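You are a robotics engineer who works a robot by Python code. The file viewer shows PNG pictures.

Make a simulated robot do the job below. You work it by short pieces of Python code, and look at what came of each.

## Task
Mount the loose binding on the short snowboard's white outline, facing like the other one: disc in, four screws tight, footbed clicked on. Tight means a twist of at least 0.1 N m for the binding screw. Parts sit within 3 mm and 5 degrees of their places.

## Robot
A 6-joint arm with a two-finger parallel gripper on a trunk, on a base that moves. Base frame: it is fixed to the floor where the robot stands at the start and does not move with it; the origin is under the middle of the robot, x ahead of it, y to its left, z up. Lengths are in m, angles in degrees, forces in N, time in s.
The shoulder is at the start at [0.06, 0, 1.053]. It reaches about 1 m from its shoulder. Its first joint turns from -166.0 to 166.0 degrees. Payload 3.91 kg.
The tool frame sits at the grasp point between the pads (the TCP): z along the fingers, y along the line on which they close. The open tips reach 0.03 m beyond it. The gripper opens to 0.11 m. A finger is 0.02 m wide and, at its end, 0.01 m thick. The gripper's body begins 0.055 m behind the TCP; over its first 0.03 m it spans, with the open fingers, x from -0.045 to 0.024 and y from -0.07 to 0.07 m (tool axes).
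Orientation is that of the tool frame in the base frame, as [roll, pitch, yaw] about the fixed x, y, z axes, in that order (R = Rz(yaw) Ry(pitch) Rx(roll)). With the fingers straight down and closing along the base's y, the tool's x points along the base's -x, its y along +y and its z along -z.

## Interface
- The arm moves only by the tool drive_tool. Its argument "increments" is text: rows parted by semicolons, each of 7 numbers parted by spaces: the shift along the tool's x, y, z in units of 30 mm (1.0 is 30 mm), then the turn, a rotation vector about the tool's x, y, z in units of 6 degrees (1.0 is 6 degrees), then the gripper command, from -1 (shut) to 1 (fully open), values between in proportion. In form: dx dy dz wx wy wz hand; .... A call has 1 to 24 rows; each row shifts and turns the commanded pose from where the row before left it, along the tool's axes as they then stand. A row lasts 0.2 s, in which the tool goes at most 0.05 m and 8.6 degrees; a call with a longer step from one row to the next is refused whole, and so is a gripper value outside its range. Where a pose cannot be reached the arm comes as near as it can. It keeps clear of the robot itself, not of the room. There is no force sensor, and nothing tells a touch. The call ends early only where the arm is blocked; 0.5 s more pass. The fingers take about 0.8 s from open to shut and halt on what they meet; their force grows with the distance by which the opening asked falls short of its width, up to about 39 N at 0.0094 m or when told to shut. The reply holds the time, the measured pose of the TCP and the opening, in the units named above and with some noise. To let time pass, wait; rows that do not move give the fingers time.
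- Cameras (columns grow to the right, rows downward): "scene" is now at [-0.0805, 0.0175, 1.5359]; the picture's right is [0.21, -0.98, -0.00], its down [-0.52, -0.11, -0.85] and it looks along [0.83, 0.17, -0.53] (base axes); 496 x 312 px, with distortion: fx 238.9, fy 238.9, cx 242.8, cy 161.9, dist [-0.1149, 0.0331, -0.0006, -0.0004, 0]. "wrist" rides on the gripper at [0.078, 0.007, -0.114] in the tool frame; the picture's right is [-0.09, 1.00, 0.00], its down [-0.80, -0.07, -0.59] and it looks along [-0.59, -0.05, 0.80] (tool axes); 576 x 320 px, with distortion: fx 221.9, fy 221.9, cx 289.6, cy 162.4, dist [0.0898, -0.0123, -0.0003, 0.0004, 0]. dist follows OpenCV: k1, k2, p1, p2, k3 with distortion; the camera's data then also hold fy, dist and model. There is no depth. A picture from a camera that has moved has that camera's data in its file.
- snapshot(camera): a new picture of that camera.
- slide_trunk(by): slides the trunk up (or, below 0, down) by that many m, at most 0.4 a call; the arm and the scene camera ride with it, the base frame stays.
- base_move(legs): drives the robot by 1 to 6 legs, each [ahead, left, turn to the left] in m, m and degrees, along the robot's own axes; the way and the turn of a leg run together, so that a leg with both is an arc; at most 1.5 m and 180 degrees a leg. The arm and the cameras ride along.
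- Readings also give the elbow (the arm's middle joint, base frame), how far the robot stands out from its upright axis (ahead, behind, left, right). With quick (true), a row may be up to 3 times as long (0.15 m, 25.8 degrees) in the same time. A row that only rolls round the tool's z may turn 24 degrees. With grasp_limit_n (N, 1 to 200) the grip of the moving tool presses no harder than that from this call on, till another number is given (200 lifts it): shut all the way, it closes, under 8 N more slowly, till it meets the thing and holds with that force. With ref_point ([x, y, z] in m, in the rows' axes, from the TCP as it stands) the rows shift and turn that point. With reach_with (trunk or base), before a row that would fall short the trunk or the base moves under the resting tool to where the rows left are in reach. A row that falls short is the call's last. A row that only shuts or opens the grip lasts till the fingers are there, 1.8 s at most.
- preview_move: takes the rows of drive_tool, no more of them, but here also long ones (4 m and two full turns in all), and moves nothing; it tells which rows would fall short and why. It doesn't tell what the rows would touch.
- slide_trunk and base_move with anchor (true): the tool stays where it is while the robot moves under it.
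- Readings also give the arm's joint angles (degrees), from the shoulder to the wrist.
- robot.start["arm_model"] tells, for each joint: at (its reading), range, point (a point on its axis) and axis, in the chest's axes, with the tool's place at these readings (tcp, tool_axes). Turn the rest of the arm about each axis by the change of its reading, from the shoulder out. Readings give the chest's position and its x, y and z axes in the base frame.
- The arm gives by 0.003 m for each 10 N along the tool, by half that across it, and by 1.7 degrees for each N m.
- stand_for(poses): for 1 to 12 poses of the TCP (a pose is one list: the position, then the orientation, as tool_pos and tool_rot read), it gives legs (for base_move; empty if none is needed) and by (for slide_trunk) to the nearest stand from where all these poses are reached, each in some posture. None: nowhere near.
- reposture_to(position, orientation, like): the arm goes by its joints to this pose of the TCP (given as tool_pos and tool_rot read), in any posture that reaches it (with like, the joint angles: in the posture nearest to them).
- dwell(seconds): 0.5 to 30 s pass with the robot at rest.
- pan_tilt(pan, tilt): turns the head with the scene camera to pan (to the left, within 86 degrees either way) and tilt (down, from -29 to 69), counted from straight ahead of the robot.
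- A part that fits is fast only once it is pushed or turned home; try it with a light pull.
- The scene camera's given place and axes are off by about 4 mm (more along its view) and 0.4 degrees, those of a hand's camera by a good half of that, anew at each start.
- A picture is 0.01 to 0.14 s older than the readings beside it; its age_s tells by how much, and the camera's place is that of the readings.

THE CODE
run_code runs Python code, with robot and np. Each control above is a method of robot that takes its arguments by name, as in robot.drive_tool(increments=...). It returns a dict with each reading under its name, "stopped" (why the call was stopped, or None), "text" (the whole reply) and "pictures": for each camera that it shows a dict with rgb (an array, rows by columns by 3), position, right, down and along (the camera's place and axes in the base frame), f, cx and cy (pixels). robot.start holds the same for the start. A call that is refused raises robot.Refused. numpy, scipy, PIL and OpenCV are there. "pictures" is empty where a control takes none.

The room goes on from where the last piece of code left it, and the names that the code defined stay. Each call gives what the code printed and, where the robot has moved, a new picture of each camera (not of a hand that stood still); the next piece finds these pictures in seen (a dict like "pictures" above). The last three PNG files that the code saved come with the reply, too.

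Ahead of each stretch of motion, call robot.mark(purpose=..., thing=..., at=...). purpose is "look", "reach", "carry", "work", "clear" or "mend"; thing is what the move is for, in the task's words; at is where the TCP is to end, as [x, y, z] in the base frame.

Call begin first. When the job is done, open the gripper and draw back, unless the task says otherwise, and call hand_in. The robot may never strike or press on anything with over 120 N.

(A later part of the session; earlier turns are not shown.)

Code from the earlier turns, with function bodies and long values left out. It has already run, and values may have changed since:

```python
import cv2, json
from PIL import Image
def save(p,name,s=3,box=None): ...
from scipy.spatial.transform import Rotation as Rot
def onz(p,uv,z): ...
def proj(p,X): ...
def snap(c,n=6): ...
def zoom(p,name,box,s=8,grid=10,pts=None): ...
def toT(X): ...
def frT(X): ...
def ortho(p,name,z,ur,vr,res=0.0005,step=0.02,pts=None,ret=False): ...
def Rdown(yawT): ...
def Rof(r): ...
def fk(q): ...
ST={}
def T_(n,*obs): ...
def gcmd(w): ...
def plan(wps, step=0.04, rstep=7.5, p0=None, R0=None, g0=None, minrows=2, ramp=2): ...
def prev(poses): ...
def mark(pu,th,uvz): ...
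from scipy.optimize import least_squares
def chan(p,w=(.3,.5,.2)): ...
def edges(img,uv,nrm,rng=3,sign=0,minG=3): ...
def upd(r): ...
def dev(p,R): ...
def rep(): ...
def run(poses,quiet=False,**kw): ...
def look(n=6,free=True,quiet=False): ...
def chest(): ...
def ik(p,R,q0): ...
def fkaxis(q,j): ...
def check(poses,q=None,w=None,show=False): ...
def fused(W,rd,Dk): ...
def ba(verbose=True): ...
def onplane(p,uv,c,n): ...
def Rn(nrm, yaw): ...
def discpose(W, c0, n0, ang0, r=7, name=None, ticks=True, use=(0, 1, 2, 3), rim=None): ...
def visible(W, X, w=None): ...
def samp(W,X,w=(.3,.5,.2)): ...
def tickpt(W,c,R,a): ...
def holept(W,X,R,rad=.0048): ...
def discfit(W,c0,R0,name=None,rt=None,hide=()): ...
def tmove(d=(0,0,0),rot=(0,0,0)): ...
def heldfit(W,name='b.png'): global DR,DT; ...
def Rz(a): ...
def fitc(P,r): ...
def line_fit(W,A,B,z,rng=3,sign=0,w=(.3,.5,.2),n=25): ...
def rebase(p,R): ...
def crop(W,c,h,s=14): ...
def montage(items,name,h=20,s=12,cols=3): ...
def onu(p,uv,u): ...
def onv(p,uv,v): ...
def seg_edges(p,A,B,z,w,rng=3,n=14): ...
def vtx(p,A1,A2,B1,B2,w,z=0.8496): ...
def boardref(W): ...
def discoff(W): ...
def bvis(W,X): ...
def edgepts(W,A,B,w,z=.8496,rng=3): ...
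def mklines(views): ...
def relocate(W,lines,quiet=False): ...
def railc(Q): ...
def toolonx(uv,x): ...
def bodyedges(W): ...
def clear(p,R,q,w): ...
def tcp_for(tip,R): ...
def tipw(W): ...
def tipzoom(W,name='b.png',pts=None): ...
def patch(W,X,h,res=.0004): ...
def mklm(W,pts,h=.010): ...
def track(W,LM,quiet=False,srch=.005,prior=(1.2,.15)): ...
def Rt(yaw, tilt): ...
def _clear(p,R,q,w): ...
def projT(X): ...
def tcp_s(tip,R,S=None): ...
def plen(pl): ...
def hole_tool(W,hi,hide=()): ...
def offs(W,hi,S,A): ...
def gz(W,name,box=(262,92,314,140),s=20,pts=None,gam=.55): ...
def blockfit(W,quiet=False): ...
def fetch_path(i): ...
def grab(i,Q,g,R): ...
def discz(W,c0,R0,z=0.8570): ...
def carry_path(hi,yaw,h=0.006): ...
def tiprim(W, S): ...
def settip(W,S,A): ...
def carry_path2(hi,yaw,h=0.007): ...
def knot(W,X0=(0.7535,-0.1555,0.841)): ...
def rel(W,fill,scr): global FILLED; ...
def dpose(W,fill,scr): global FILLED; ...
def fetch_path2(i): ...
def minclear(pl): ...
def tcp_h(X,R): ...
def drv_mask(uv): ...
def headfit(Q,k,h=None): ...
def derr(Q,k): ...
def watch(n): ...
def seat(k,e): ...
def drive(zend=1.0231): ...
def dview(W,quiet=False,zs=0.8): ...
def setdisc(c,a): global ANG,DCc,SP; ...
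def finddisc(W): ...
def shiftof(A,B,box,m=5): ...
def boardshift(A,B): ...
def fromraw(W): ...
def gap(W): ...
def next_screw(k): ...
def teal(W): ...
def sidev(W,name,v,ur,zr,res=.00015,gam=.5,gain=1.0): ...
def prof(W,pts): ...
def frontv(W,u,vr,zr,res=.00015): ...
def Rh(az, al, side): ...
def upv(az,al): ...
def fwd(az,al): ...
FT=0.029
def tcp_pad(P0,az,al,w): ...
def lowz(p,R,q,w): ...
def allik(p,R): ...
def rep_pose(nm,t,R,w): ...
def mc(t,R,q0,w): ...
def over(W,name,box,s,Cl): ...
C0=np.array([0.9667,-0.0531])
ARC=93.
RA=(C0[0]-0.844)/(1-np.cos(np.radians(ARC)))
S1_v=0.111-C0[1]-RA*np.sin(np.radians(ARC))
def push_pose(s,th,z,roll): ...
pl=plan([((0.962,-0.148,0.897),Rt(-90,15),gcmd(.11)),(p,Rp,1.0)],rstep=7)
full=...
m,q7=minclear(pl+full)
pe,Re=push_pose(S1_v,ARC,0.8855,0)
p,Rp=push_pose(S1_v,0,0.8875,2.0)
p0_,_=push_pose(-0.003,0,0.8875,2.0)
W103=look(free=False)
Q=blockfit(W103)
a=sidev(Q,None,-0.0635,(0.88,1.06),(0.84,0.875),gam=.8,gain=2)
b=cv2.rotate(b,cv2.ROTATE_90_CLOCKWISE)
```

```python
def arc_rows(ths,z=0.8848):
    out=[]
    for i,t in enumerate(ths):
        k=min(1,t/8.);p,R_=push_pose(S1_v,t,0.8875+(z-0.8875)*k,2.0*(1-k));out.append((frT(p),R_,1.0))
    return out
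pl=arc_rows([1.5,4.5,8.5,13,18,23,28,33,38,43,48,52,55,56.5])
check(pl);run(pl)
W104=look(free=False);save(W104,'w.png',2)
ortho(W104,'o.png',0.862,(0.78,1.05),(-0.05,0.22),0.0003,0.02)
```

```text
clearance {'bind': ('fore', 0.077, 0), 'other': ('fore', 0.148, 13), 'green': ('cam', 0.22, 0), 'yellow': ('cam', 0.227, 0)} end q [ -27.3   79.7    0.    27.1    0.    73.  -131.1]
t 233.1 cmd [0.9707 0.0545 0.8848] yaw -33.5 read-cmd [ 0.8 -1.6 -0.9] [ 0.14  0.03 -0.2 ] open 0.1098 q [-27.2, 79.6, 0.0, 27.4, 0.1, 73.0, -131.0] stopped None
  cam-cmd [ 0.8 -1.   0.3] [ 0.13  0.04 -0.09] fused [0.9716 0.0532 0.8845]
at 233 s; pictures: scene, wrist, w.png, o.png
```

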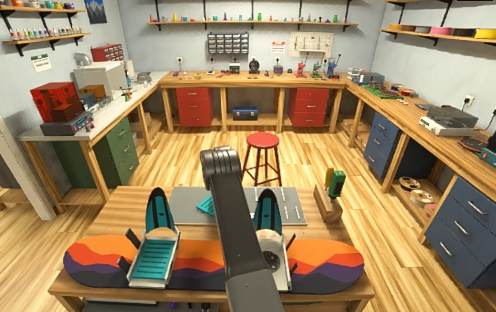

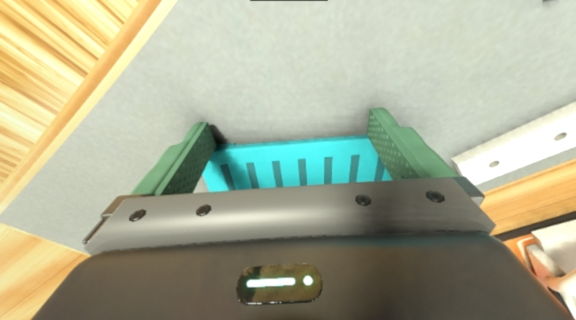

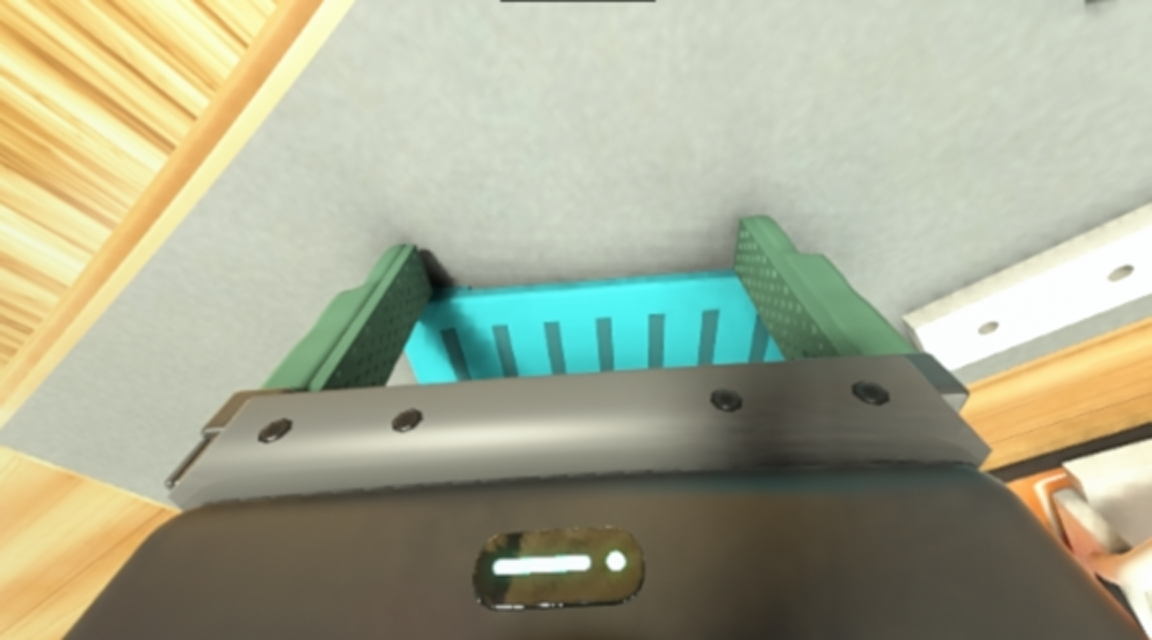

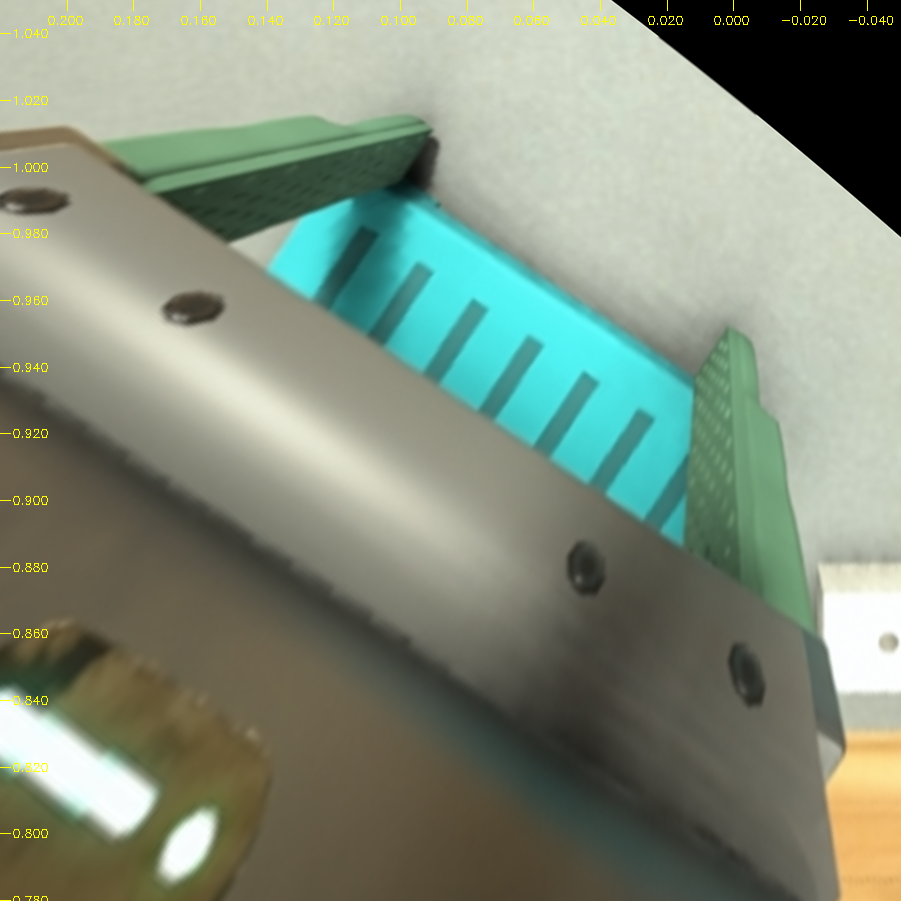

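```python
ths=[58,61,65,70,75,80,84,88,91,92.5,93]
pl=[]
for t in ths:
    p,R_=push_pose(S1_v,t,0.8848,0);p=p+np.array([0,0.008,0])*(t-56.5)/36.5;pl.append((frT(p),R_,1.0))
check(pl);run(pl)
W105=look(free=False);save(W105,'w.png',2)
S5_=snap('scene');zoom(S5_,'s.png',(170,175,270,240),10,10)
ortho(W105,'o.png',0.862,(0.76,0.95),(-0.05,0.25),0.00025,0.02)
```

```text
clearance {'bind': ('fore', 0.139, 0), 'other': ('fore', 0.079, 10), 'green': ('cam', 0.379, 0), 'yellow': ('cam', 0.365, 0)} end q [ -33.8   73.5    0.    41.4    0.    65.  -161. ]
t 235.7 cmd [0.9114 0.1225 0.8848] yaw 3.0 read-cmd [-0.5  0.5 -1.3] [ 0.09  0.2  -0.2 ] open 0.1101 q [-33.8, 73.2, 0.0, 41.8, 0.0, 64.9, -160.9] stopped None
  cam-cmd [ 0.1 -0.8 -0.3] [-0.04  0.27 -0.18] fused [0.9112 0.1224 0.884 ]
at 236 s; pictures: scene, wrist, w.png, s.png, o.png
```

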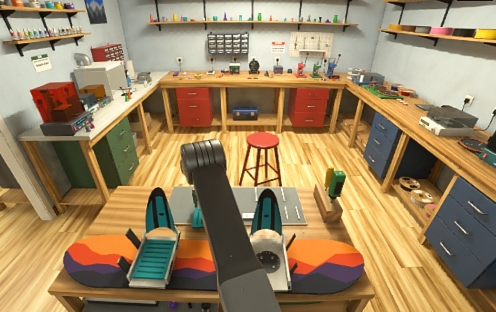

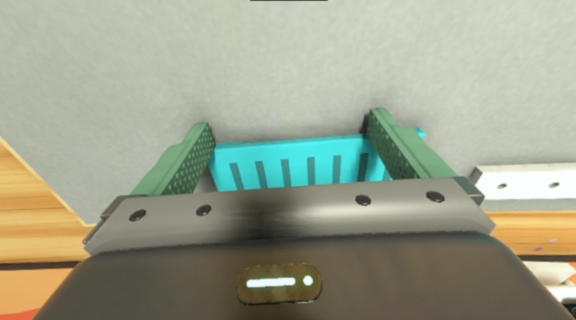

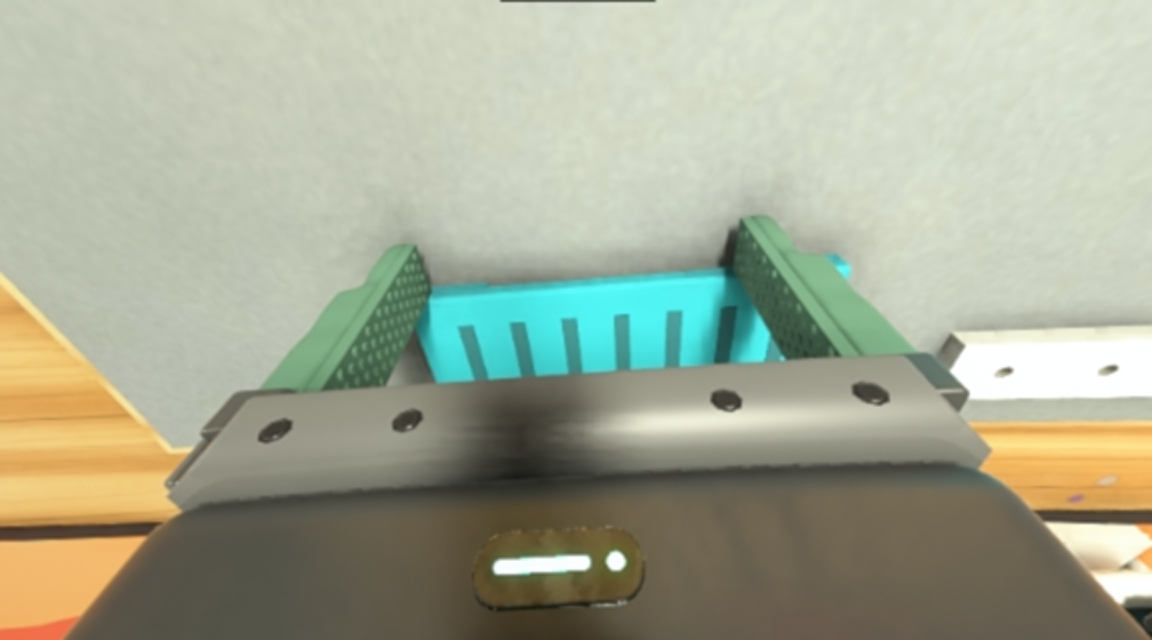

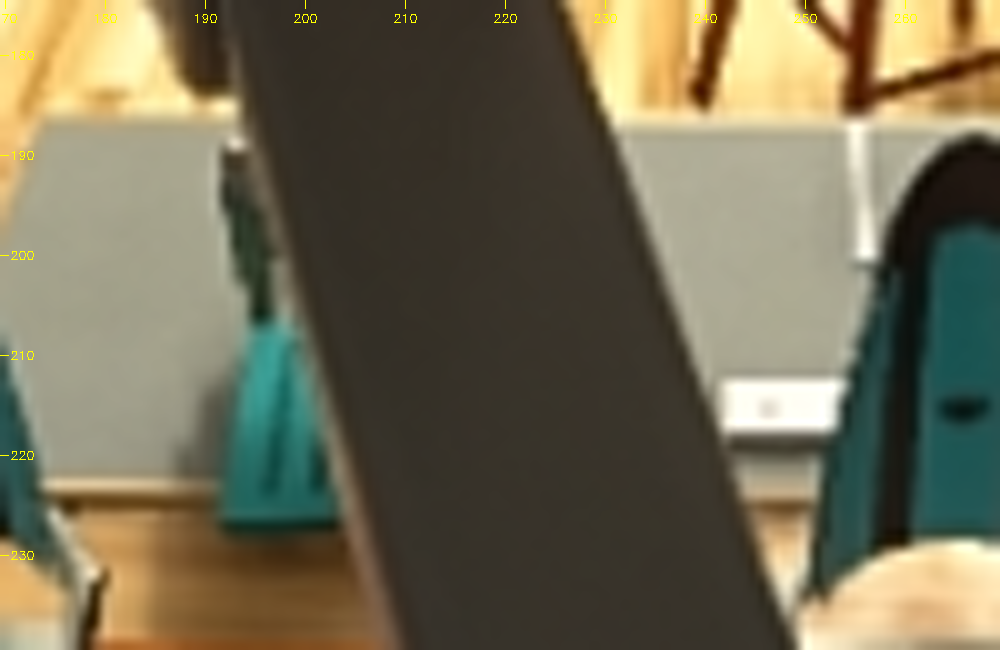

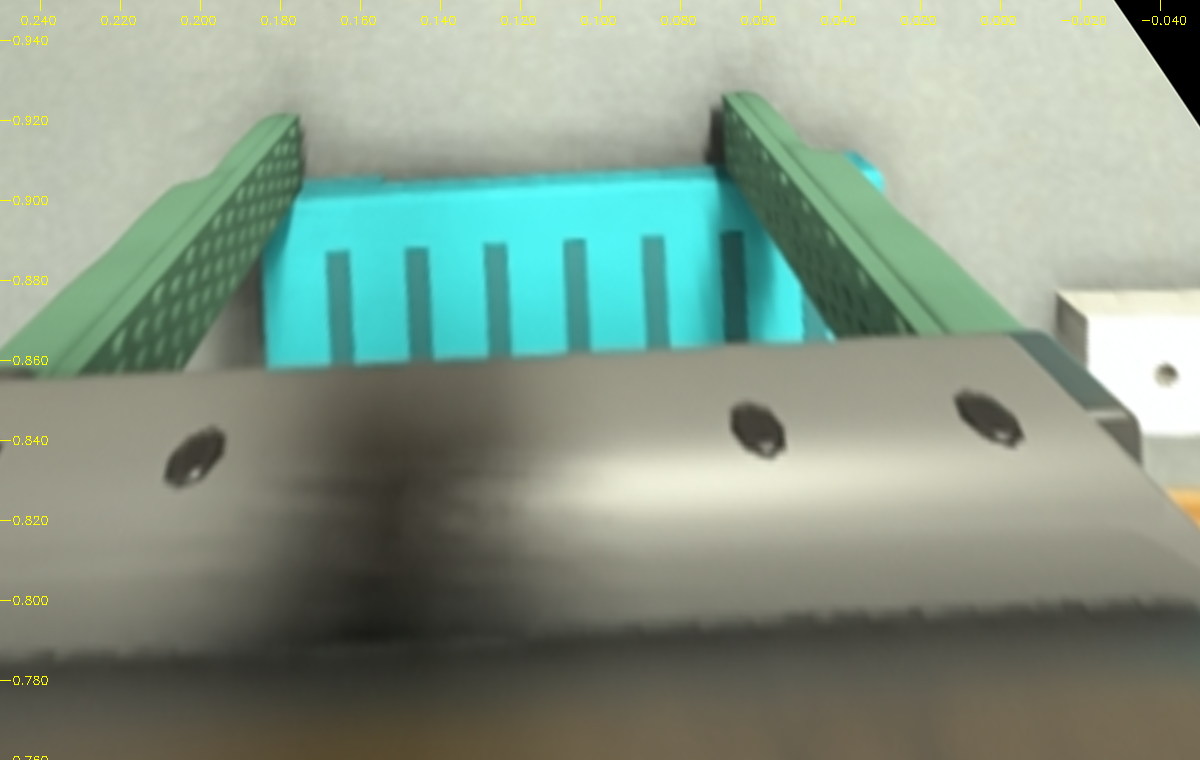

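```python
c=toT(ST['p'])
mark('reach','footbed',tcp_pad((0.8016,0.114,0.8502),3,23,0.10))
run(plan([(c+[0.004,0,0.008],None,None),(c+[0.0,0,0.05],None,gcmd(.10)),((0.885,0.117,1.03),None,None)],step=0.035))
W106=look();Q=blockfit(W106)
ortho(W106,'o.png',0.862,(0.76,0.95),(-0.05,0.25),0.00025,0.02)
for A,B in [((.789,.035),(.7845,.165)),((.9065,.04),(.9,.17)),((.80,.182),(.89,.186)),((.805,.023),(.895,.0275))]:
    print(line_fit(W106,A,B,.862,rng=3,w=(-.5,.25,.25)))
print('tray',line_fit(W106,(.808,.2),(.808,.26),.850,rng=2,w=(0,0,1)),line_fit(W106,(.8085,-.02),(.8085,.015),.850,rng=2,w=(0,0,1)))
def jpath(q0,q1,n=24,w=0.1):
    out=[];cp,cR=chest()
    for t in np.linspace(0,1,n):
        q=np.array(q0)*(1-t)+np.array(q1)*t;a,b,_=fk(q);out.append((cR@a+cp,cR@b,q))
    return out
AZ,AL,WO=3,23,0.10
RS=Rh(AZ,AL,-1)
for hz in (1.0,1.03):
    t=np.array([0.745,0.112,hz]);q1,e=ik(frT(t),RS,np.array([-50,48,0,100,42,-35,-103.]));print(np.round(q1))
    best={}
    for p_,R_,q in jpath(ST['q'],q1):
        for k,v in clear(p_,R_,q,0.1).items():
            if k not in best or v[1]<best[k][1]: best[k]=(v[0],float(v[1]),toT(p_).round(3))
    print(best,min(p_[2] for p_,_,_ in jpath(ST['q'],q1)))
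```

```text
t 237.3 cmd [0.885 0.117 1.03 ] yaw 3.0 read-cmd [ 0.2 -2.  -0.7] [-0.02  0.3  -0.2 ] open 0.0997 q [-34.2, 58.9, 0.0, 46.8, 0.0, 74.4, -160.4] stopped None
  cam-cmd [-0.9 -1.2  0.4] [-0.07  0.25 -0.1 ] fused [0.8848 0.1159 1.0299]
  block n 59 med 0.09 tcp-cmd [-0.2 -0.6  0. ] x [ 0.04  0.44  0.12 -0.02  0.   -0.  ]
(array([0.788 , 0.1001]), np.float64(92.94), np.float64(0.14))
(array([0.9035, 0.105 ]), np.float64(92.91), np.float64(0.14))
(array([0.8453, 0.1825]), np.float64(2.79), np.float64(0.12))
(array([0.8499, 0.0249]), np.float64(2.59), np.float64(0.07))
tray (array([0.8066, 0.2266]), np.float64(90.09), np.float64(0.76)) (array([ 0.807 , -0.0019]), np.float64(86.04), np.float64(1.48))
[ -49.   48.    0.  105.   46.  -45. -111.]
{'bind': ('cam', 0.045, array([0.745, 0.112, 1.   ])), 'other': ('body', 0.01, array([0.826, 0.211, 0.967])), 'green': ('cam', 0.438, array([0.745, 0.112, 1.   ])), 'yellow': ('fing', 0.455, array([0.885, 0.115, 1.03 ]))} 0.9663846072830428
[ -48.   43.    0.  104.   49.  -42. -116.]
{'bind': ('cam', 0.072, array([0.745, 0.112, 1.03 ])), 'other': ('body', 0.013, array([0.831, 0.217, 0.993])), 'green': ('cam', 0.439, array([0.745, 0.112, 1.03 ])), 'yellow': ('fing', 0.455, array([0.885, 0.115, 1.03 ]))} 0.9913273187372544
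at 237 s; pictures: scene, wrist, o.png
```

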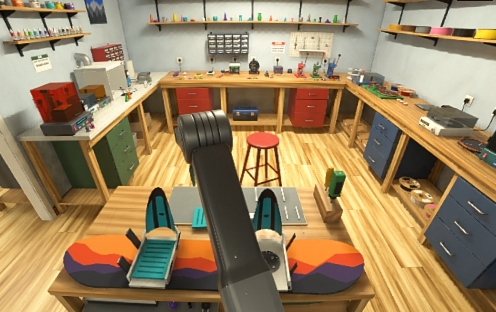

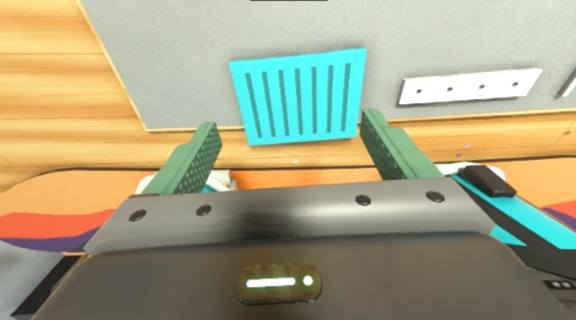

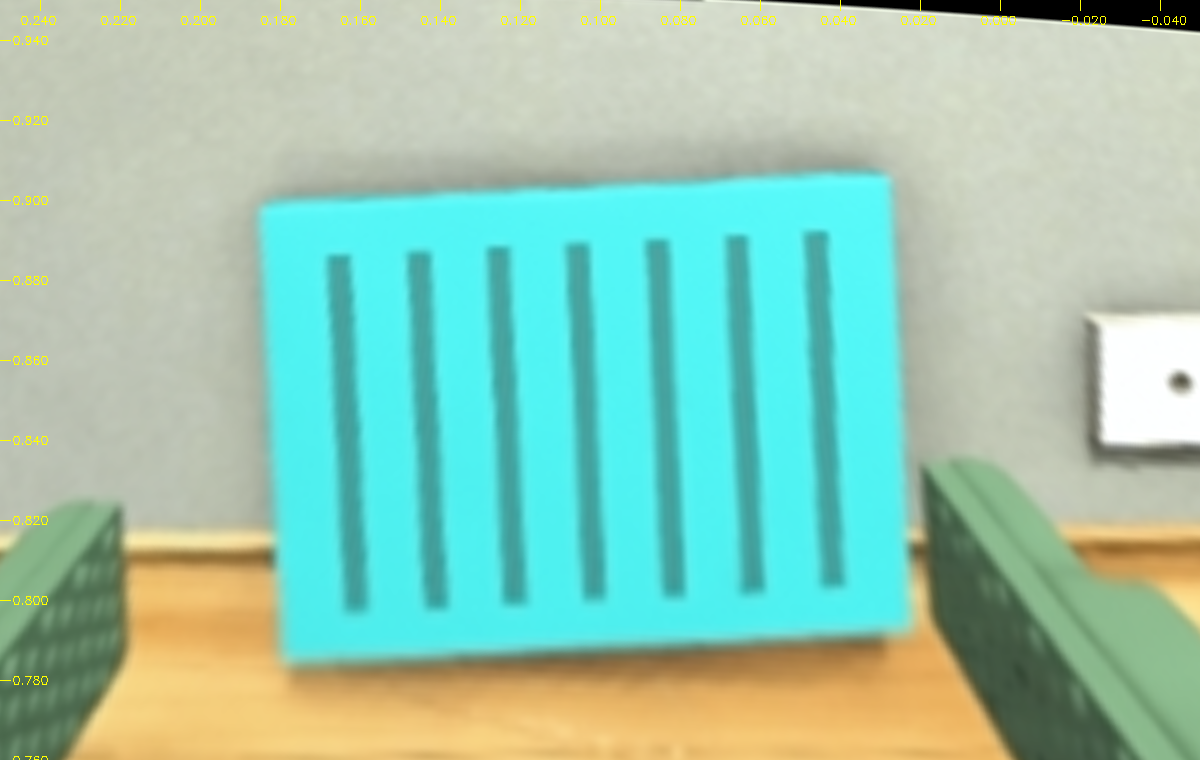

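```python
CS=np.array([0.8449,0.1037]);HS=2.85
def jcheck(q1,w=0.1):
    best={};P=[]
    for p_,R_,q in jpath(ST['q'],q1):
        P.append(toT(p_))
        for k,v in clear(p_,R_,q,w).items():
            if k in('bind','other') and (k not in best or v[1]<best[k][1]): best[k]=(v[0],float(v[1]),toT(p_).round(3))
    P=np.array(P);print('  ',best,'range',P.min(0).round(3),P.max(0).round(3))
for az,v in [(24,0.125),(20,0.115),(16,0.11),(12,0.11)]:
  for hz in (1.03,):
    t=np.array([0.765,v,hz]);R_=Rh(az,23,-1);q1,e=ik(frT(t),R_,np.array([-40,45,0,100,10,-35,-85.]));print(az,v,hz,np.round(q1));jcheck(q1)
```

```text
24 0.125 1.03 [-42.  44.   0. 109.   8. -41. -94.]
   {'bind': ('cam', 0.065, array([0.776, 0.131, 1.022])), 'other': ('body', 0.054, array([0.844, 0.155, 0.982]))} range [0.765 0.115 0.98 ] [0.886 0.156 1.03 ]
20 0.115 1.03 [-42.  44.   0. 109.  15. -40. -97.]
   {'bind': ('cam', 0.063, array([0.775, 0.123, 1.022])), 'other': ('body', 0.052, array([0.841, 0.159, 0.983]))} range [0.765 0.115 0.98 ] [0.885 0.161 1.03 ]
16 0.11 1.03 [ -43.   44.    0.  107.   22.  -40. -101.]
   {'bind': ('cam', 0.068, array([0.775, 0.12 , 1.022])), 'other': ('body', 0.046, array([0.844, 0.17 , 0.983]))} range [0.765 0.11  0.982] [0.885 0.171 1.03 ]
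12 0.11 1.03 [ -44.   44.    0.  106.   30.  -39. -106.]
   {'bind': ('cam', 0.068, array([0.765, 0.11 , 1.03 ])), 'other': ('body', 0.037, array([0.842, 0.183, 0.986]))} range [0.765 0.11  0.985] [0.885 0.184 1.03 ]
at 237 s; pictures: none, as the robot has not moved
```

```python
t=np.array([0.765,0.108,1.04]);R_=Rh(20,23,-1);q1,e=ik(frT(t),R_,np.array([-42,44,0,109,15,-40,-97.]));jcheck(q1)
rpy=Rot.from_matrix(R_).as_euler('xyz',degrees=True);print(rpy,np.abs(Rof(rpy)-R_).max())
r=upd(robot.reposture_to(position=[float(x) for x in frT(t)],orientation=[float(x) for x in rpy],like=[float(x) for x in q1]))
print(r['text'])
rebase(frT(t),R_);rep()
W107=look();save(W107,'w.png',2)
```

```text
{'bind': ('cam', 0.06, array([0.776, 0.115, 1.032])), 'other': ('body', 0.058, array([0.847, 0.154, 0.989]))} range [0.765 0.108 0.987] [0.885 0.155 1.04 ]
[-113.     0.   -58.1] 2.220446049250313e-16
clock: 240.4
tool_pos: [0.7266, 0.2621, 1.0411]
tool_rot: [-113.3, 0.1, -58.0]
opening: 0.0997
joint angles: [-41.0, 42.3, 0.0, 108.9, 13.3, -38.6, -96.8]
elbow: [0.4364, 0.1298, 1.4685]
trunk travel left (down, up): [-0.532, 0.008]
robot x, y, heading: [0.1841, -0.0314, 0.3]
stands out: [0.589, 0.28, 0.329, 0.28]
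chest position: [0.1872, -0.031, 1.1157]
chest axes: [[1.0, 0.0014, -0.0008], [-0.0014, 1.0, -0.001], [0.0008, 0.001, 1.0]]
head pan, tilt: [11.9, 32.2]
t 240.4 cmd [0.765 0.108 1.04 ] yaw -70.0 read-cmd [ 0.  -1.4  1.1] [-0.01  0.32  0.1 ] open 0.0997 q [-41.0, 42.3, 0.0, 108.9, 13.3, -38.6, -96.8] stopped None
  cam-cmd [-0.1 -1.1  0.6] [-0.    0.15  0.11] fused [0.765  0.1072 1.0406]
at 240 s; pictures: scene, wrist, w.png
```

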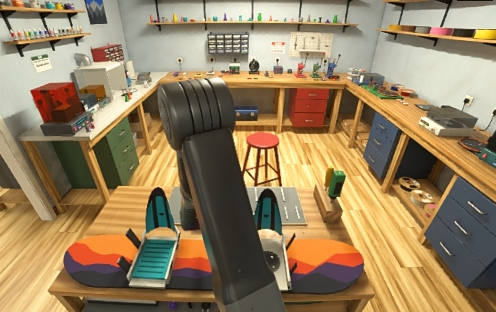

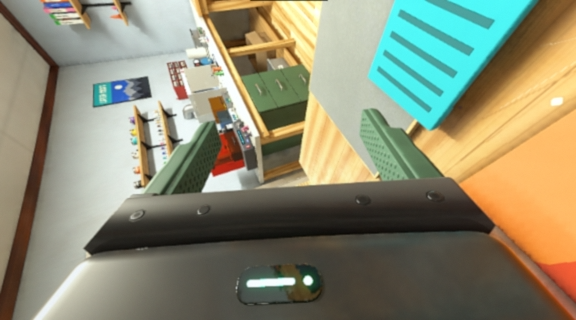

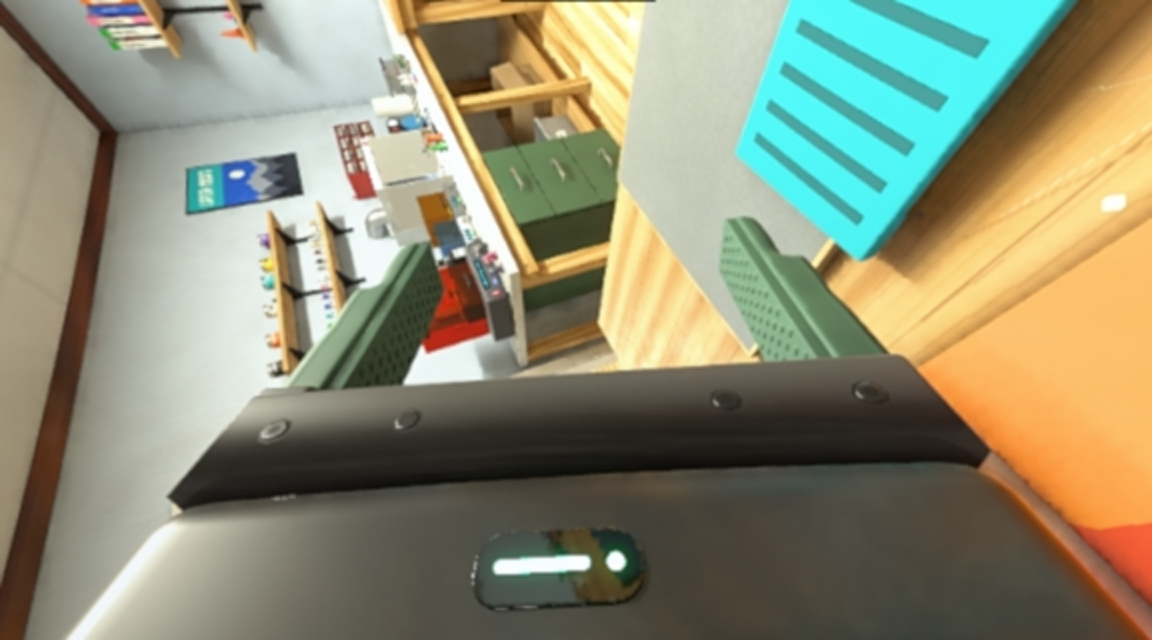

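```python
EN=np.array([np.cos(np.radians(HS)),np.sin(np.radians(HS))]);EL=np.array([-EN[1],EN[0]])
AL=23;WO=0.108;DEL=0.013
RS=Rh(HS,AL,-1)
def scoop_tcp(b,z,w=WO): return tcp_pad(np.r_[CS+EN*(-0.057+b)+EL*DEL,z],HS,AL,w)
pre=scoop_tcp(-0.006,0.8565);fin=scoop_tcp(0.0135,0.8502)
pl=plan([((pre[0]-.002,pre[1]-.002,0.975),RS,gcmd(WO)),(pre+[-0.002,0,0.03],RS,None),(pre,RS,None)],step=0.025,ramp=3)
q=check(pl+[(frT(fin),RS,gcmd(WO))],show=True)
print(pre,fin,lowz(frT(fin),RS,q,WO))
prev(pl)
```

```text
0 [0.7668 0.1083 1.0319] -72 [-42.  44.   0. 108.  18. -39. -99.] {'bind': ('cam', np.float64(0.064)), 'other': ('body', np.float64(0.069)), 'green': ('cam', np.float64(0.404)), 'yellow': ('cam', np.float64(0.454))}
1 [0.77   0.109  1.0157] -76 [ -43.   46.    0.  106.   25.  -41. -103.] {'bind': ('cam', np.float64(0.055)), 'other': ('body', np.float64(0.056)), 'green': ('cam', np.float64(0.409)), 'yellow': ('cam', np.float64(0.458))}
2 [0.7731 0.1103 0.9912] -83 [ -45.   50.    0.  102.   36.  -43. -107.] {'bind': ('cam', np.float64(0.033)), 'other': ('body', np.float64(0.042)), 'green': ('cam', np.float64(0.419)), 'yellow': ('cam', np.float64(0.467))}
3 [0.7737 0.112  0.9667] -87 [ -46.   54.    0.  100.   42.  -46. -109.] {'bind': ('cam', np.float64(0.02)), 'other': ('body2', np.float64(0.031)), 'green': ('cam', np.float64(0.427)), 'yellow': ('cam', np.float64(0.476))}
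4 [0.7738 0.1133 0.9421] -87 [ -47.   57.    0.   99.   41.  -48. -106.] {'bind': ('cam', np.float64(0.013)), 'other': ('body2', np.float64(0.03)), 'green': ('cam', np.float64(0.429)), 'yellow': ('cam', np.float64(0.477))}
5 [0.7749 0.1133 0.9257] -87 [ -47.   60.    0.   99.   40.  -49. -105.] {'bind': ('cam', np.float64(0.013)), 'other': ('body2', np.float64(0.03)), 'green': ('cam', np.float64(0.428)), 'yellow': ('cam', np.float64(0.476))}
6 [0.7757 0.1133 0.9175] -87 [ -47.   61.    0.   98.   40.  -50. -104.] {'bind': ('cam', np.float64(0.013)), 'other': ('body2', np.float64(0.03)), 'green': ('cam', np.float64(0.428)), 'yellow': ('cam', np.float64(0.476))}
7 [0.7952 0.1142 0.9112] -87 [ -45.   62.    0.   95.   39.  -48. -105.] {'bind': ('cam', np.float64(0.013)), 'other': ('wrist', np.float64(0.023)), 'green': ('cam', np.float64(0.422)), 'yellow': ('cam', np.float64(0.467))}
clearance {'bind': ('cam', 0.013, 4), 'other': ('wrist', 0.023, 7), 'green': ('cam', 0.404, 0), 'yellow': ('cam', 0.454, 0)} end q [ -45.3   62.4    0.    95.    38.9  -48.4 -105.1]
[0.7757 0.1133 0.9175] [0.7952 0.1142 0.9112] {'tip': np.float64(0.8414552038922017), 'fing': np.float64(0.847999781380438), 'body': np.float64(0.8821009099396464), 'body2': np.float64(0.8929023389408722), 'cam': np.float64(0.9023326793464795), 'wrist': np.float64(0.9313743029681234)}
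every row is in reach
at 240 s; pictures: scene, wrist
```

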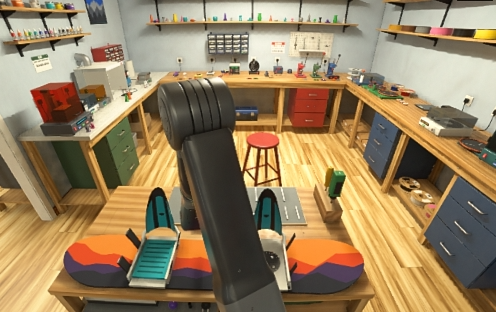

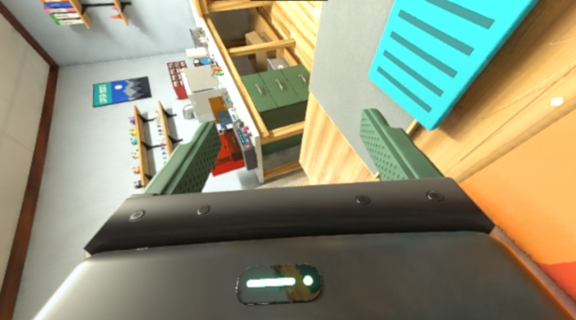

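```python
DEL=0.016
pre=scoop_tcp(-0.006,0.8555);fin=scoop_tcp(0.0135,0.8502)
pl=plan([((pre[0]-.002,pre[1],0.98),RS,gcmd(WO)),(pre+[-0.002,0,0.03],RS,None),(pre,RS,None)],step=0.02,ramp=3)
check(pl+[(frT(fin),RS,gcmd(WO))])
run(pl)
W108=look();save(W108,'w.png',2)
def slabpts(c,h,z0,n=9):
    en=np.array([np.cos(np.radians(h)),np.sin(np.radians(h))]);el=np.array([-en[1],en[0]])
    return np.array([np.r_[c-en*.057+el*l,z0+dz] for l in np.linspace(-.079,.079,n) for dz in (0.012,0.006)]+[np.r_[c-en*.057+el*l,z0] for l in(-.079,-.05,.05,.079)])
gz(W108,'z1.png',(330,0,460,170),7,proj(W108,frT(slabpts(CS,HS,.850))),.7)
```

```text
clearance {'bind': ('cam', 0.016, 6), 'other': ('wrist', 0.023, 9), 'green': ('cam', 0.404, 0), 'yellow': ('cam', 0.454, 0)} end q [ -45.6   62.4    0.    94.7   39.4  -48.2 -105.4]
t 242.6 cmd [0.7756 0.1163 0.9165] yaw -87.2 read-cmd [ 0.2  0.5 -0.6] [-0.09 -0.2   0.25] open 0.1077 q [-47.1, 61.6, 0.0, 97.9, 39.5, -50.6, -104.0] stopped None
  cam-cmd [ 0.3 -0.4  0.1] [-0.16 -0.16  0.35] fused [0.7758 0.1163 0.9164]
at 243 s; pictures: scene, wrist, w.png, z1.png
```

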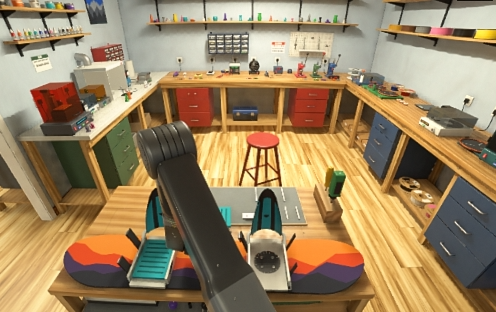

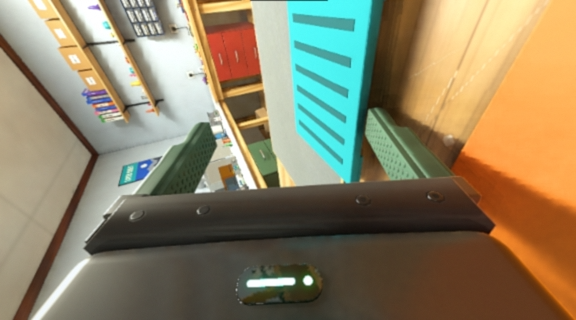

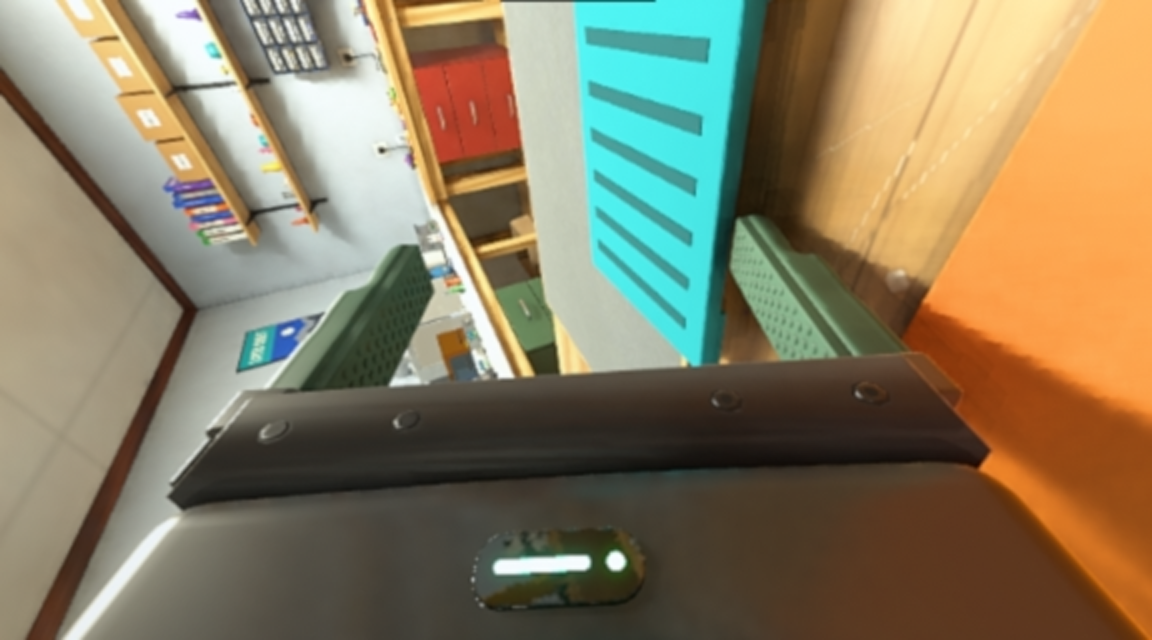

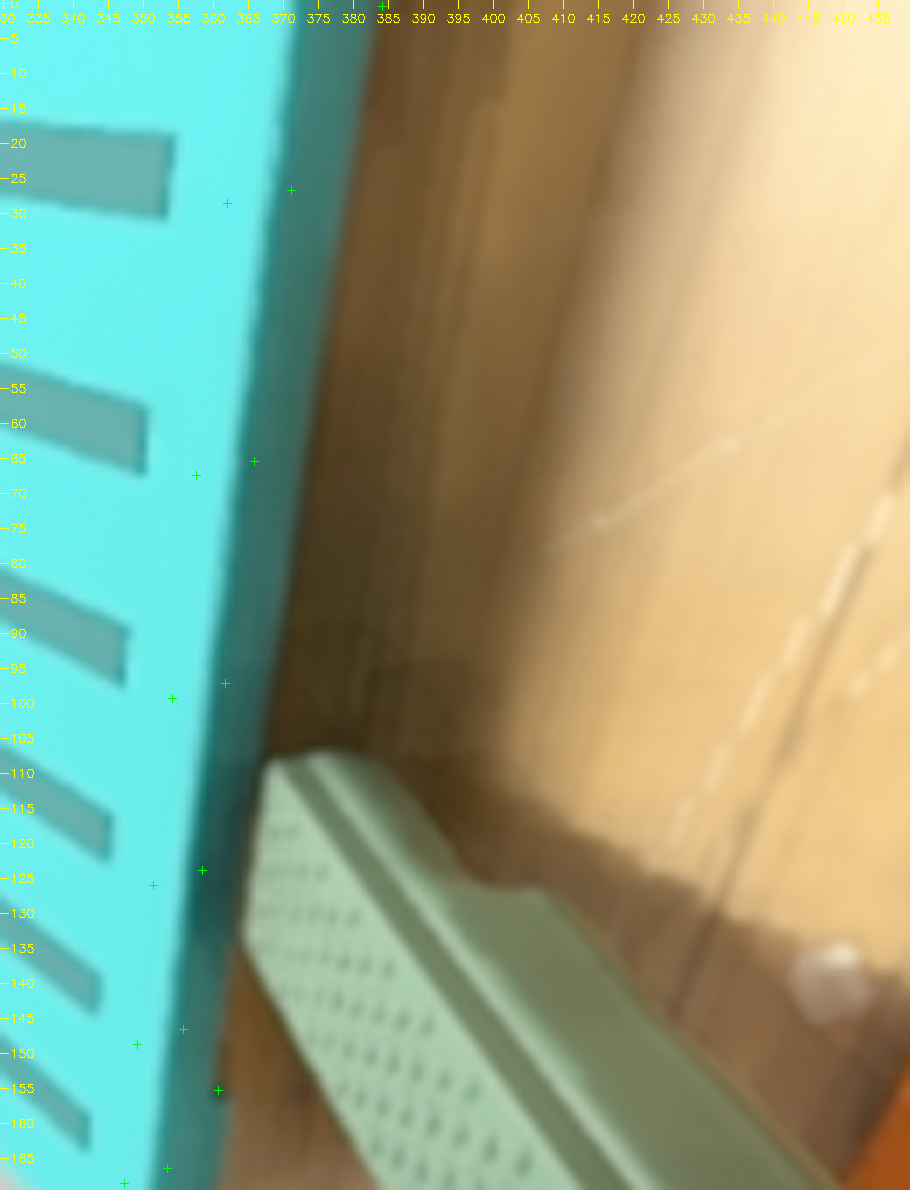

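```python
def slab_edges():
    # model edges on the top face (n: across, l: along), with the side that is brighter
    E=[]
    for k in range(-3,4):
        for s in(-1,1): E.append(((-0.040,k*0.01985+s*0.003),(0.040,k*0.01985+s*0.003),(0,s),0.0125,12))
    for k in range(-3,4):
        for s in(-1,1): E.append(((s*0.045,k*0.01985-.001),(s*0.045,k*0.01985+.001),(s,0),0.0125,2))
    E.append(((-0.057,-.07),(-0.057,.07),(1,0),0.012,24))
    return E
def slabfit(W,c,Rs,E=None,prior=(5,.25),rngs=(7,4,2,1.5),quiet=False,mask=None):
    # c: bottom centre (uvz); Rs columns: n, l, up. Fits the slab's pose with the camera fixed.
    E=slab_edges() if E is None else E;c=np.array(c,float);Rs=Rs.copy();c0=c.copy();R0=Rs.copy();x=np.zeros(6)
    mk=lambda x:(c0+x[:3]*1e-3,Rot.from_rotvec(np.radians(x[3:])).as_matrix()@R0)
    for rg in rngs:
        c,Rs=mk(x);M=[];UV=[];NR=[]
        for A,B,sd,h,n in E:
            m=np.c_[np.linspace(A,B,n),np.full(n,h)];X=c+m@Rs.T;uv=proj(W,frT(X));ok=visible(W,X) if mask is None else mask(uv)
            if not ok.any(): continue
            m,X,uv=m[ok],X[ok],uv[ok];dd=Rs@np.r_[np.array(B)-A,0];dd/=np.linalg.norm(dd)
            t=proj(W,frT(X+dd*.001))-uv;t/=np.linalg.norm(t,axis=1,keepdims=True);nr=np.c_[t[:,1],-t[:,0]]
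            nr*=np.sign(((proj(W,frT(X+Rs@np.r_[sd,0]*.001))-uv)*nr).sum(1))[:,None]
            e,g_=edges(chan(W,(0,.5,.5)),uv,nr,rg,1,4);k=~np.isnan(e[:,0]);M+=list(m[k]);UV+=list(e[k]);NR+=list(nr[k])
        M,UV,NR=map(np.array,(M,UV,NR))
        def f(x):
            c,Rs=mk(x);return np.r_[((proj(W,frT(c+M@Rs.T))-UV)*NR).sum(1)/.4,x[:3]/prior[0],x[3:]/prior[1]]
        s=least_squares(f,x,loss='cauchy');x=s.x
    c,Rs=mk(x)
    if not quiet: print('  slab n',len(M),'med',np.round(np.median(np.abs(s.fun[:-6]))*.4,2),'x',np.round(x,2),'c',c)
    return c,Rs
c6,R6=slabfit(W106,np.r_[CS,.850],Rz(HS),rngs=(2,1.5))
c8,R8=slabfit(W108,np.r_[CS,.847],Rz(HS),prior=(5,2))
c8,R8=slabfit(W108,np.r_[CS,.847],Rz(HS))
pts=np.array([c8+R8@np.array([-.057,l,z]) for l in np.linspace(-.079,.079,17) for z in (0.012,0.006,0)]+[c8+R8@np.array([n,k*.01985,.0125]) for k in range(-3,4) for n in(-.045,.045)]+[c8+R8@np.array([.057,l,.012]) for l in np.linspace(-.079,.079,9)])
gz(W108,'z1.png',(280,0,420,190),6,proj(W108,frT(pts)),.7)
```

```text
slab n 220 med 0.1 x [-0.22 -0.08 -0.29  0.09 -0.47 -0.02] c [0.8447 0.1036 0.8497]
  slab n 187 med 0.1 x [-2.58 -0.98  1.05 -0.03  0.02 -0.19] c [0.8423 0.1027 0.848 ]
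  slab n 187 med 0.1 x [-2.61 -0.98  1.05 -0.02  0.04 -0.17] c [0.8423 0.1027 0.848 ]
at 243 s; pictures: z1.png
```

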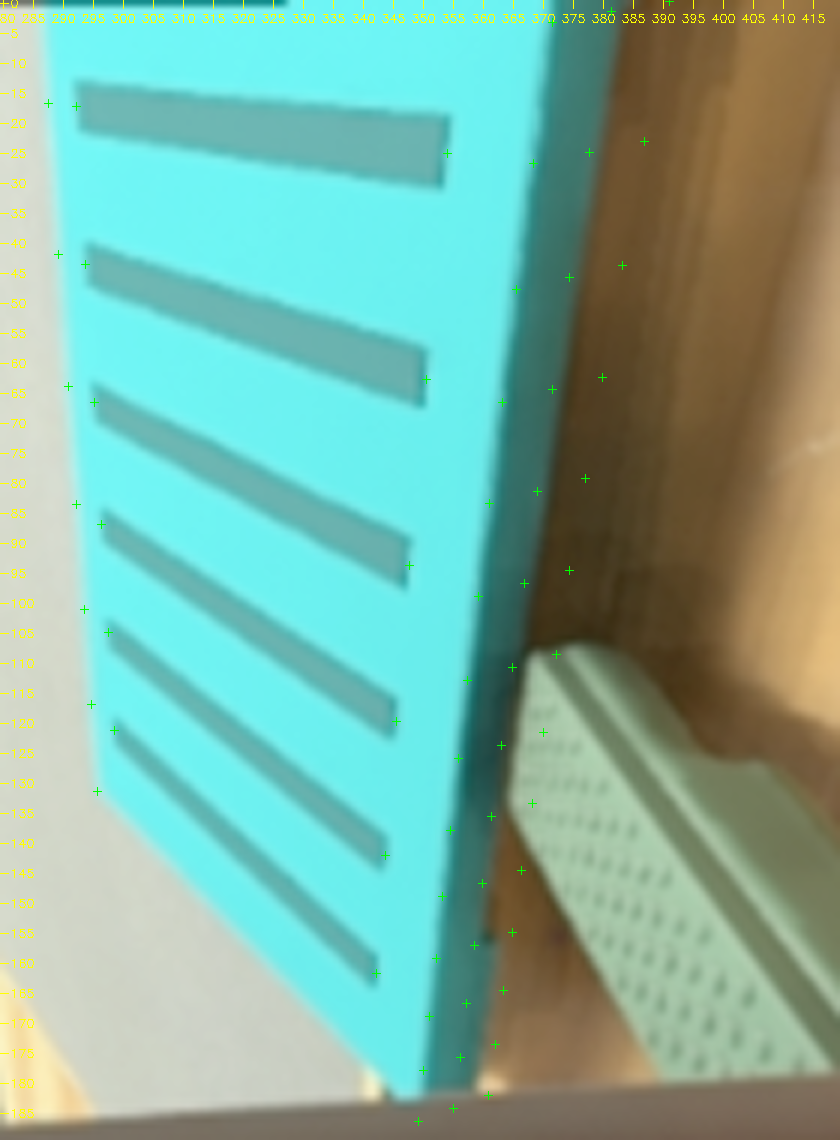

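```python
HT=0.010
def slab_edges():
    E=[]
    for k in range(-3,4):
        for s in(-1,1): E.append(((-0.040,k*0.02+s*0.003),(0.040,k*0.02+s*0.003),(0,s),HT+.0005,12))
    for k in range(-3,4):
        for s in(-1,1): E.append(((s*0.0453,k*0.02-.001),(s*0.0453,k*0.02+.001),(s,0),HT+.0005,2))
    E.append(((-0.0575,-.07),(-0.0575,.07),(1,0),HT,24))
    return E
c6,R6=slabfit(W106,np.r_[CS,.850],Rz(HS),rngs=(2,1.5))
c5,R5=slabfit(W105,np.r_[CS,.850],Rz(HS),rngs=(3,2,1.5))
c7,R7=slabfit(W107,np.r_[CS,.850],Rz(HS),rngs=(4,2,1.5))
c8,R8=slabfit(W108,[0.8423,0.1027,0.850],Rz(HS-.15),rngs=(3,2,1.5))
zs=np.arange(-0.002,0.0125,0.0005)
cols=[]
for l0,l1 in [(-0.03,-0.01),(0.0,0.01),(0.04,0.048),(0.054,0.075)]:
    P=np.array([[c8+R8@np.array([-.0575,l,z]) for l in np.linspace(l0,l1,10)] for z in zs]);cols.append(prof(W108,P).mean(1))
for i,z in enumerate(zs): print('%.4f'%z,' | '.join('%3d %3d %3d'%tuple(c[i]) for c in cols))
montage([(W106,(296,161)),(W107,(555,101)),(W108,(448,139))],'m.png',h=14,s=12,cols=3)
```

```text
slab n 220 med 0.1 x [-1.07 -0.15 -0.39  0.11 -0.47 -0.02] c [0.8438 0.1035 0.8496]
  slab n 48 med 0.09 x [-1.09  0.52 -0.26  0.03  0.01  0.03] c [0.8438 0.1042 0.8497]
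  slab n 143 med 0.1 x [-0.62 -1.39 -1.04  0.01  0.11 -0.05] c [0.8443 0.1023 0.849 ]
  slab n 188 med 0.1 x [ 1.32  0.53 -0.65 -0.03  0.02 -0.03] c [0.8436 0.1032 0.8493]
-0.0020  54  37  16 |  38  32  15 |  75  48  19 | 101  79  49
-0.0015  54  37  15 |  38  33  15 |  76  49  19 |  99  81  53
-0.0010  53  37  15 |  39  33  15 |  78  50  20 |  94  83  57
-0.0005  53  37  15 |  41  35  17 |  79  51  21 |  86  84  61
0.0000  53  36  15 |  43  37  19 |  78  51  21 |  74  83  64
0.0005  52  36  15 |  44  39  21 |  74  50  21 |  62  82  66
0.0010  49  35  14 |  42  38  22 |  69  48  21 |  50  81  67
0.0015  44  33  14 |  38  35  20 |  63  47  22 |  42  81  69
0.0020  40  34  17 |  31  32  18 |  57  49  27 |  36  82  71
0.0025  37  41  26 |  26  32  21 |  51  53  35 |  33  83  74
0.0030  36  51  38 |  25  37  27 |  47  60  44 |  32  84  76
0.0035  36  61  50 |  24  44  36 |  43  68  54 |  33  87  78
0.0040  34  68  57 |  23  49  42 |  40  74  62 |  34  90  81
0.0045  31  70  60 |  21  52  46 |  36  78  67 |  35  92  84
0.0050  30  72  62 |  20  54  48 |  33  80  70 |  36  94  86
0.0055  29  73  64 |  19  57  51 |  32  82  73 |  37  96  88
0.0060  29  75  66 |  19  60  53 |  31  84  75 |  37  98  90
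0.0065  29  76  67 |  20  62  56 |  31  86  77 |  37  99  91
0.0070  29  78  69 |  20  64  58 |  30  89  80 |  36 100  93
0.0075  28  80  72 |  19  67  61 |  29  91  83 |  35 102  95
0.0080  26  82  75 |  17  69  64 |  27  95  87 |  33 104  98
0.0085  23  86  80 |  14  74  70 |  25 100  94 |  32 110 104
0.0090  22  95  89 |  15  87  83 |  26 111 106 |  34 120 115
0.0095  26 114 110 |  24 111 108 |  32 129 125 |  41 137 133
0.0100  40 144 142 |  41 145 143 |  44 155 151 |  53 159 155
0.0105  55 177 175 |  57 178 176 |  59 182 179 |  65 181 178
0.0110  67 204 203 |  68 202 200 |  69 204 202 |  74 198 195
0.0115  74 222 220 |  73 218 216 |  75 218 217 |  78 209 206
0.0120  74 229 227 |  74 225 223 |  76 226 224 |  78 213 211
at 243 s; pictures: m.png
```

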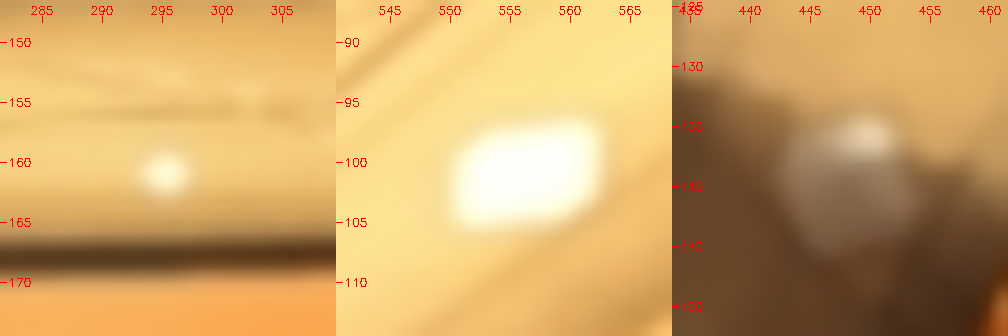

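```python
X=T_('spot',(W106,(295.4,161.0)),(W108,(448.2,140.0)),(W107,(556.2,101.2)))
X=T_('spot',(W106,(295.4,161.0)),(W108,(448.2,140.0)))
print(toT(onz(W106,np.array([[295.4,161.]]),.8395)),toT(onz(W108,np.array([[448.2,140.]]),.8395)),toT(onz(W107,np.array([[556.2,101.2]]),.8395)))
# lower pad tip now
for sg in (1,-1): print(toT(W108['tp']+W108['tR']@np.array([0,sg*W108['open']/2,FT])))
print(toolonx(np.array([[367.8,108.3],[364.3,133]]),0.010),toolonx(np.array([[364.3,133]]),-0.010))
```

```text
spot [0.7355 0.1095 0.8395] [ 0.15 -0.1   0.08 -0.77 -0.62  1.01]
spot [0.7353 0.1098 0.8395] [-0.03  0.02  0.02 -0.1 ]
[0.7353 0.1098 0.8395] [0.7353 0.1099 0.8395] [0.7358 0.1088 0.8395]
[0.7816 0.1165 0.8555]
[0.8233 0.119  0.9547]
[[ 0.01    0.0545  0.0287]
 [ 0.01    0.044  -0.003 ]] [[-0.01    0.0552  0.0308]]
at 243 s; pictures: none, as the robot has not moved
```

```python
c=toT(ST['p']);en=np.r_[EN,0]
a=c+en*0.0005+[0,0,-0.0068];b=c+en*0.0155+[0,0,-0.0069]
run(plan([(a,RS,None)],step=0.004)+plan([(b,RS,None)],step=0.004,p0=frT(a)))
W109=look(free=False)
c9,R9=slabfit(W109,c8,R8,rngs=(4,2,1.5))
tip=W109['tp']+W109['tR']@np.array([0,0.0547,0.0295]);print('tip',toT(tip),'in slab',(toT(tip)-c9)@R9)
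gz(W109,'z1.png',(320,60,460,185),8,None,.6)
```

```text
t 244.5 cmd [0.7911 0.117  0.9096] yaw -87.2 read-cmd [-3.1  0.2 -0.3] [-0.02  0.4  -0.05] open 0.1075 q [-46.2, 62.3, 0.0, 95.3, 40.2, -48.3, -105.6] stopped None
  cam-cmd [-2.7  0.   2.6] [-0.22  0.5  -0.04] fused [0.7882 0.1172 0.9108]
  slab n 186 med 0.1 x [ 3.49  0.02  0.18  0.   -0.02 -0.31] c [0.8471 0.1032 0.8495]
tip [0.7935 0.1173 0.8489] in slab [-0.053   0.0162 -0.0007]
at 245 s; pictures: scene, wrist, z1.png
```

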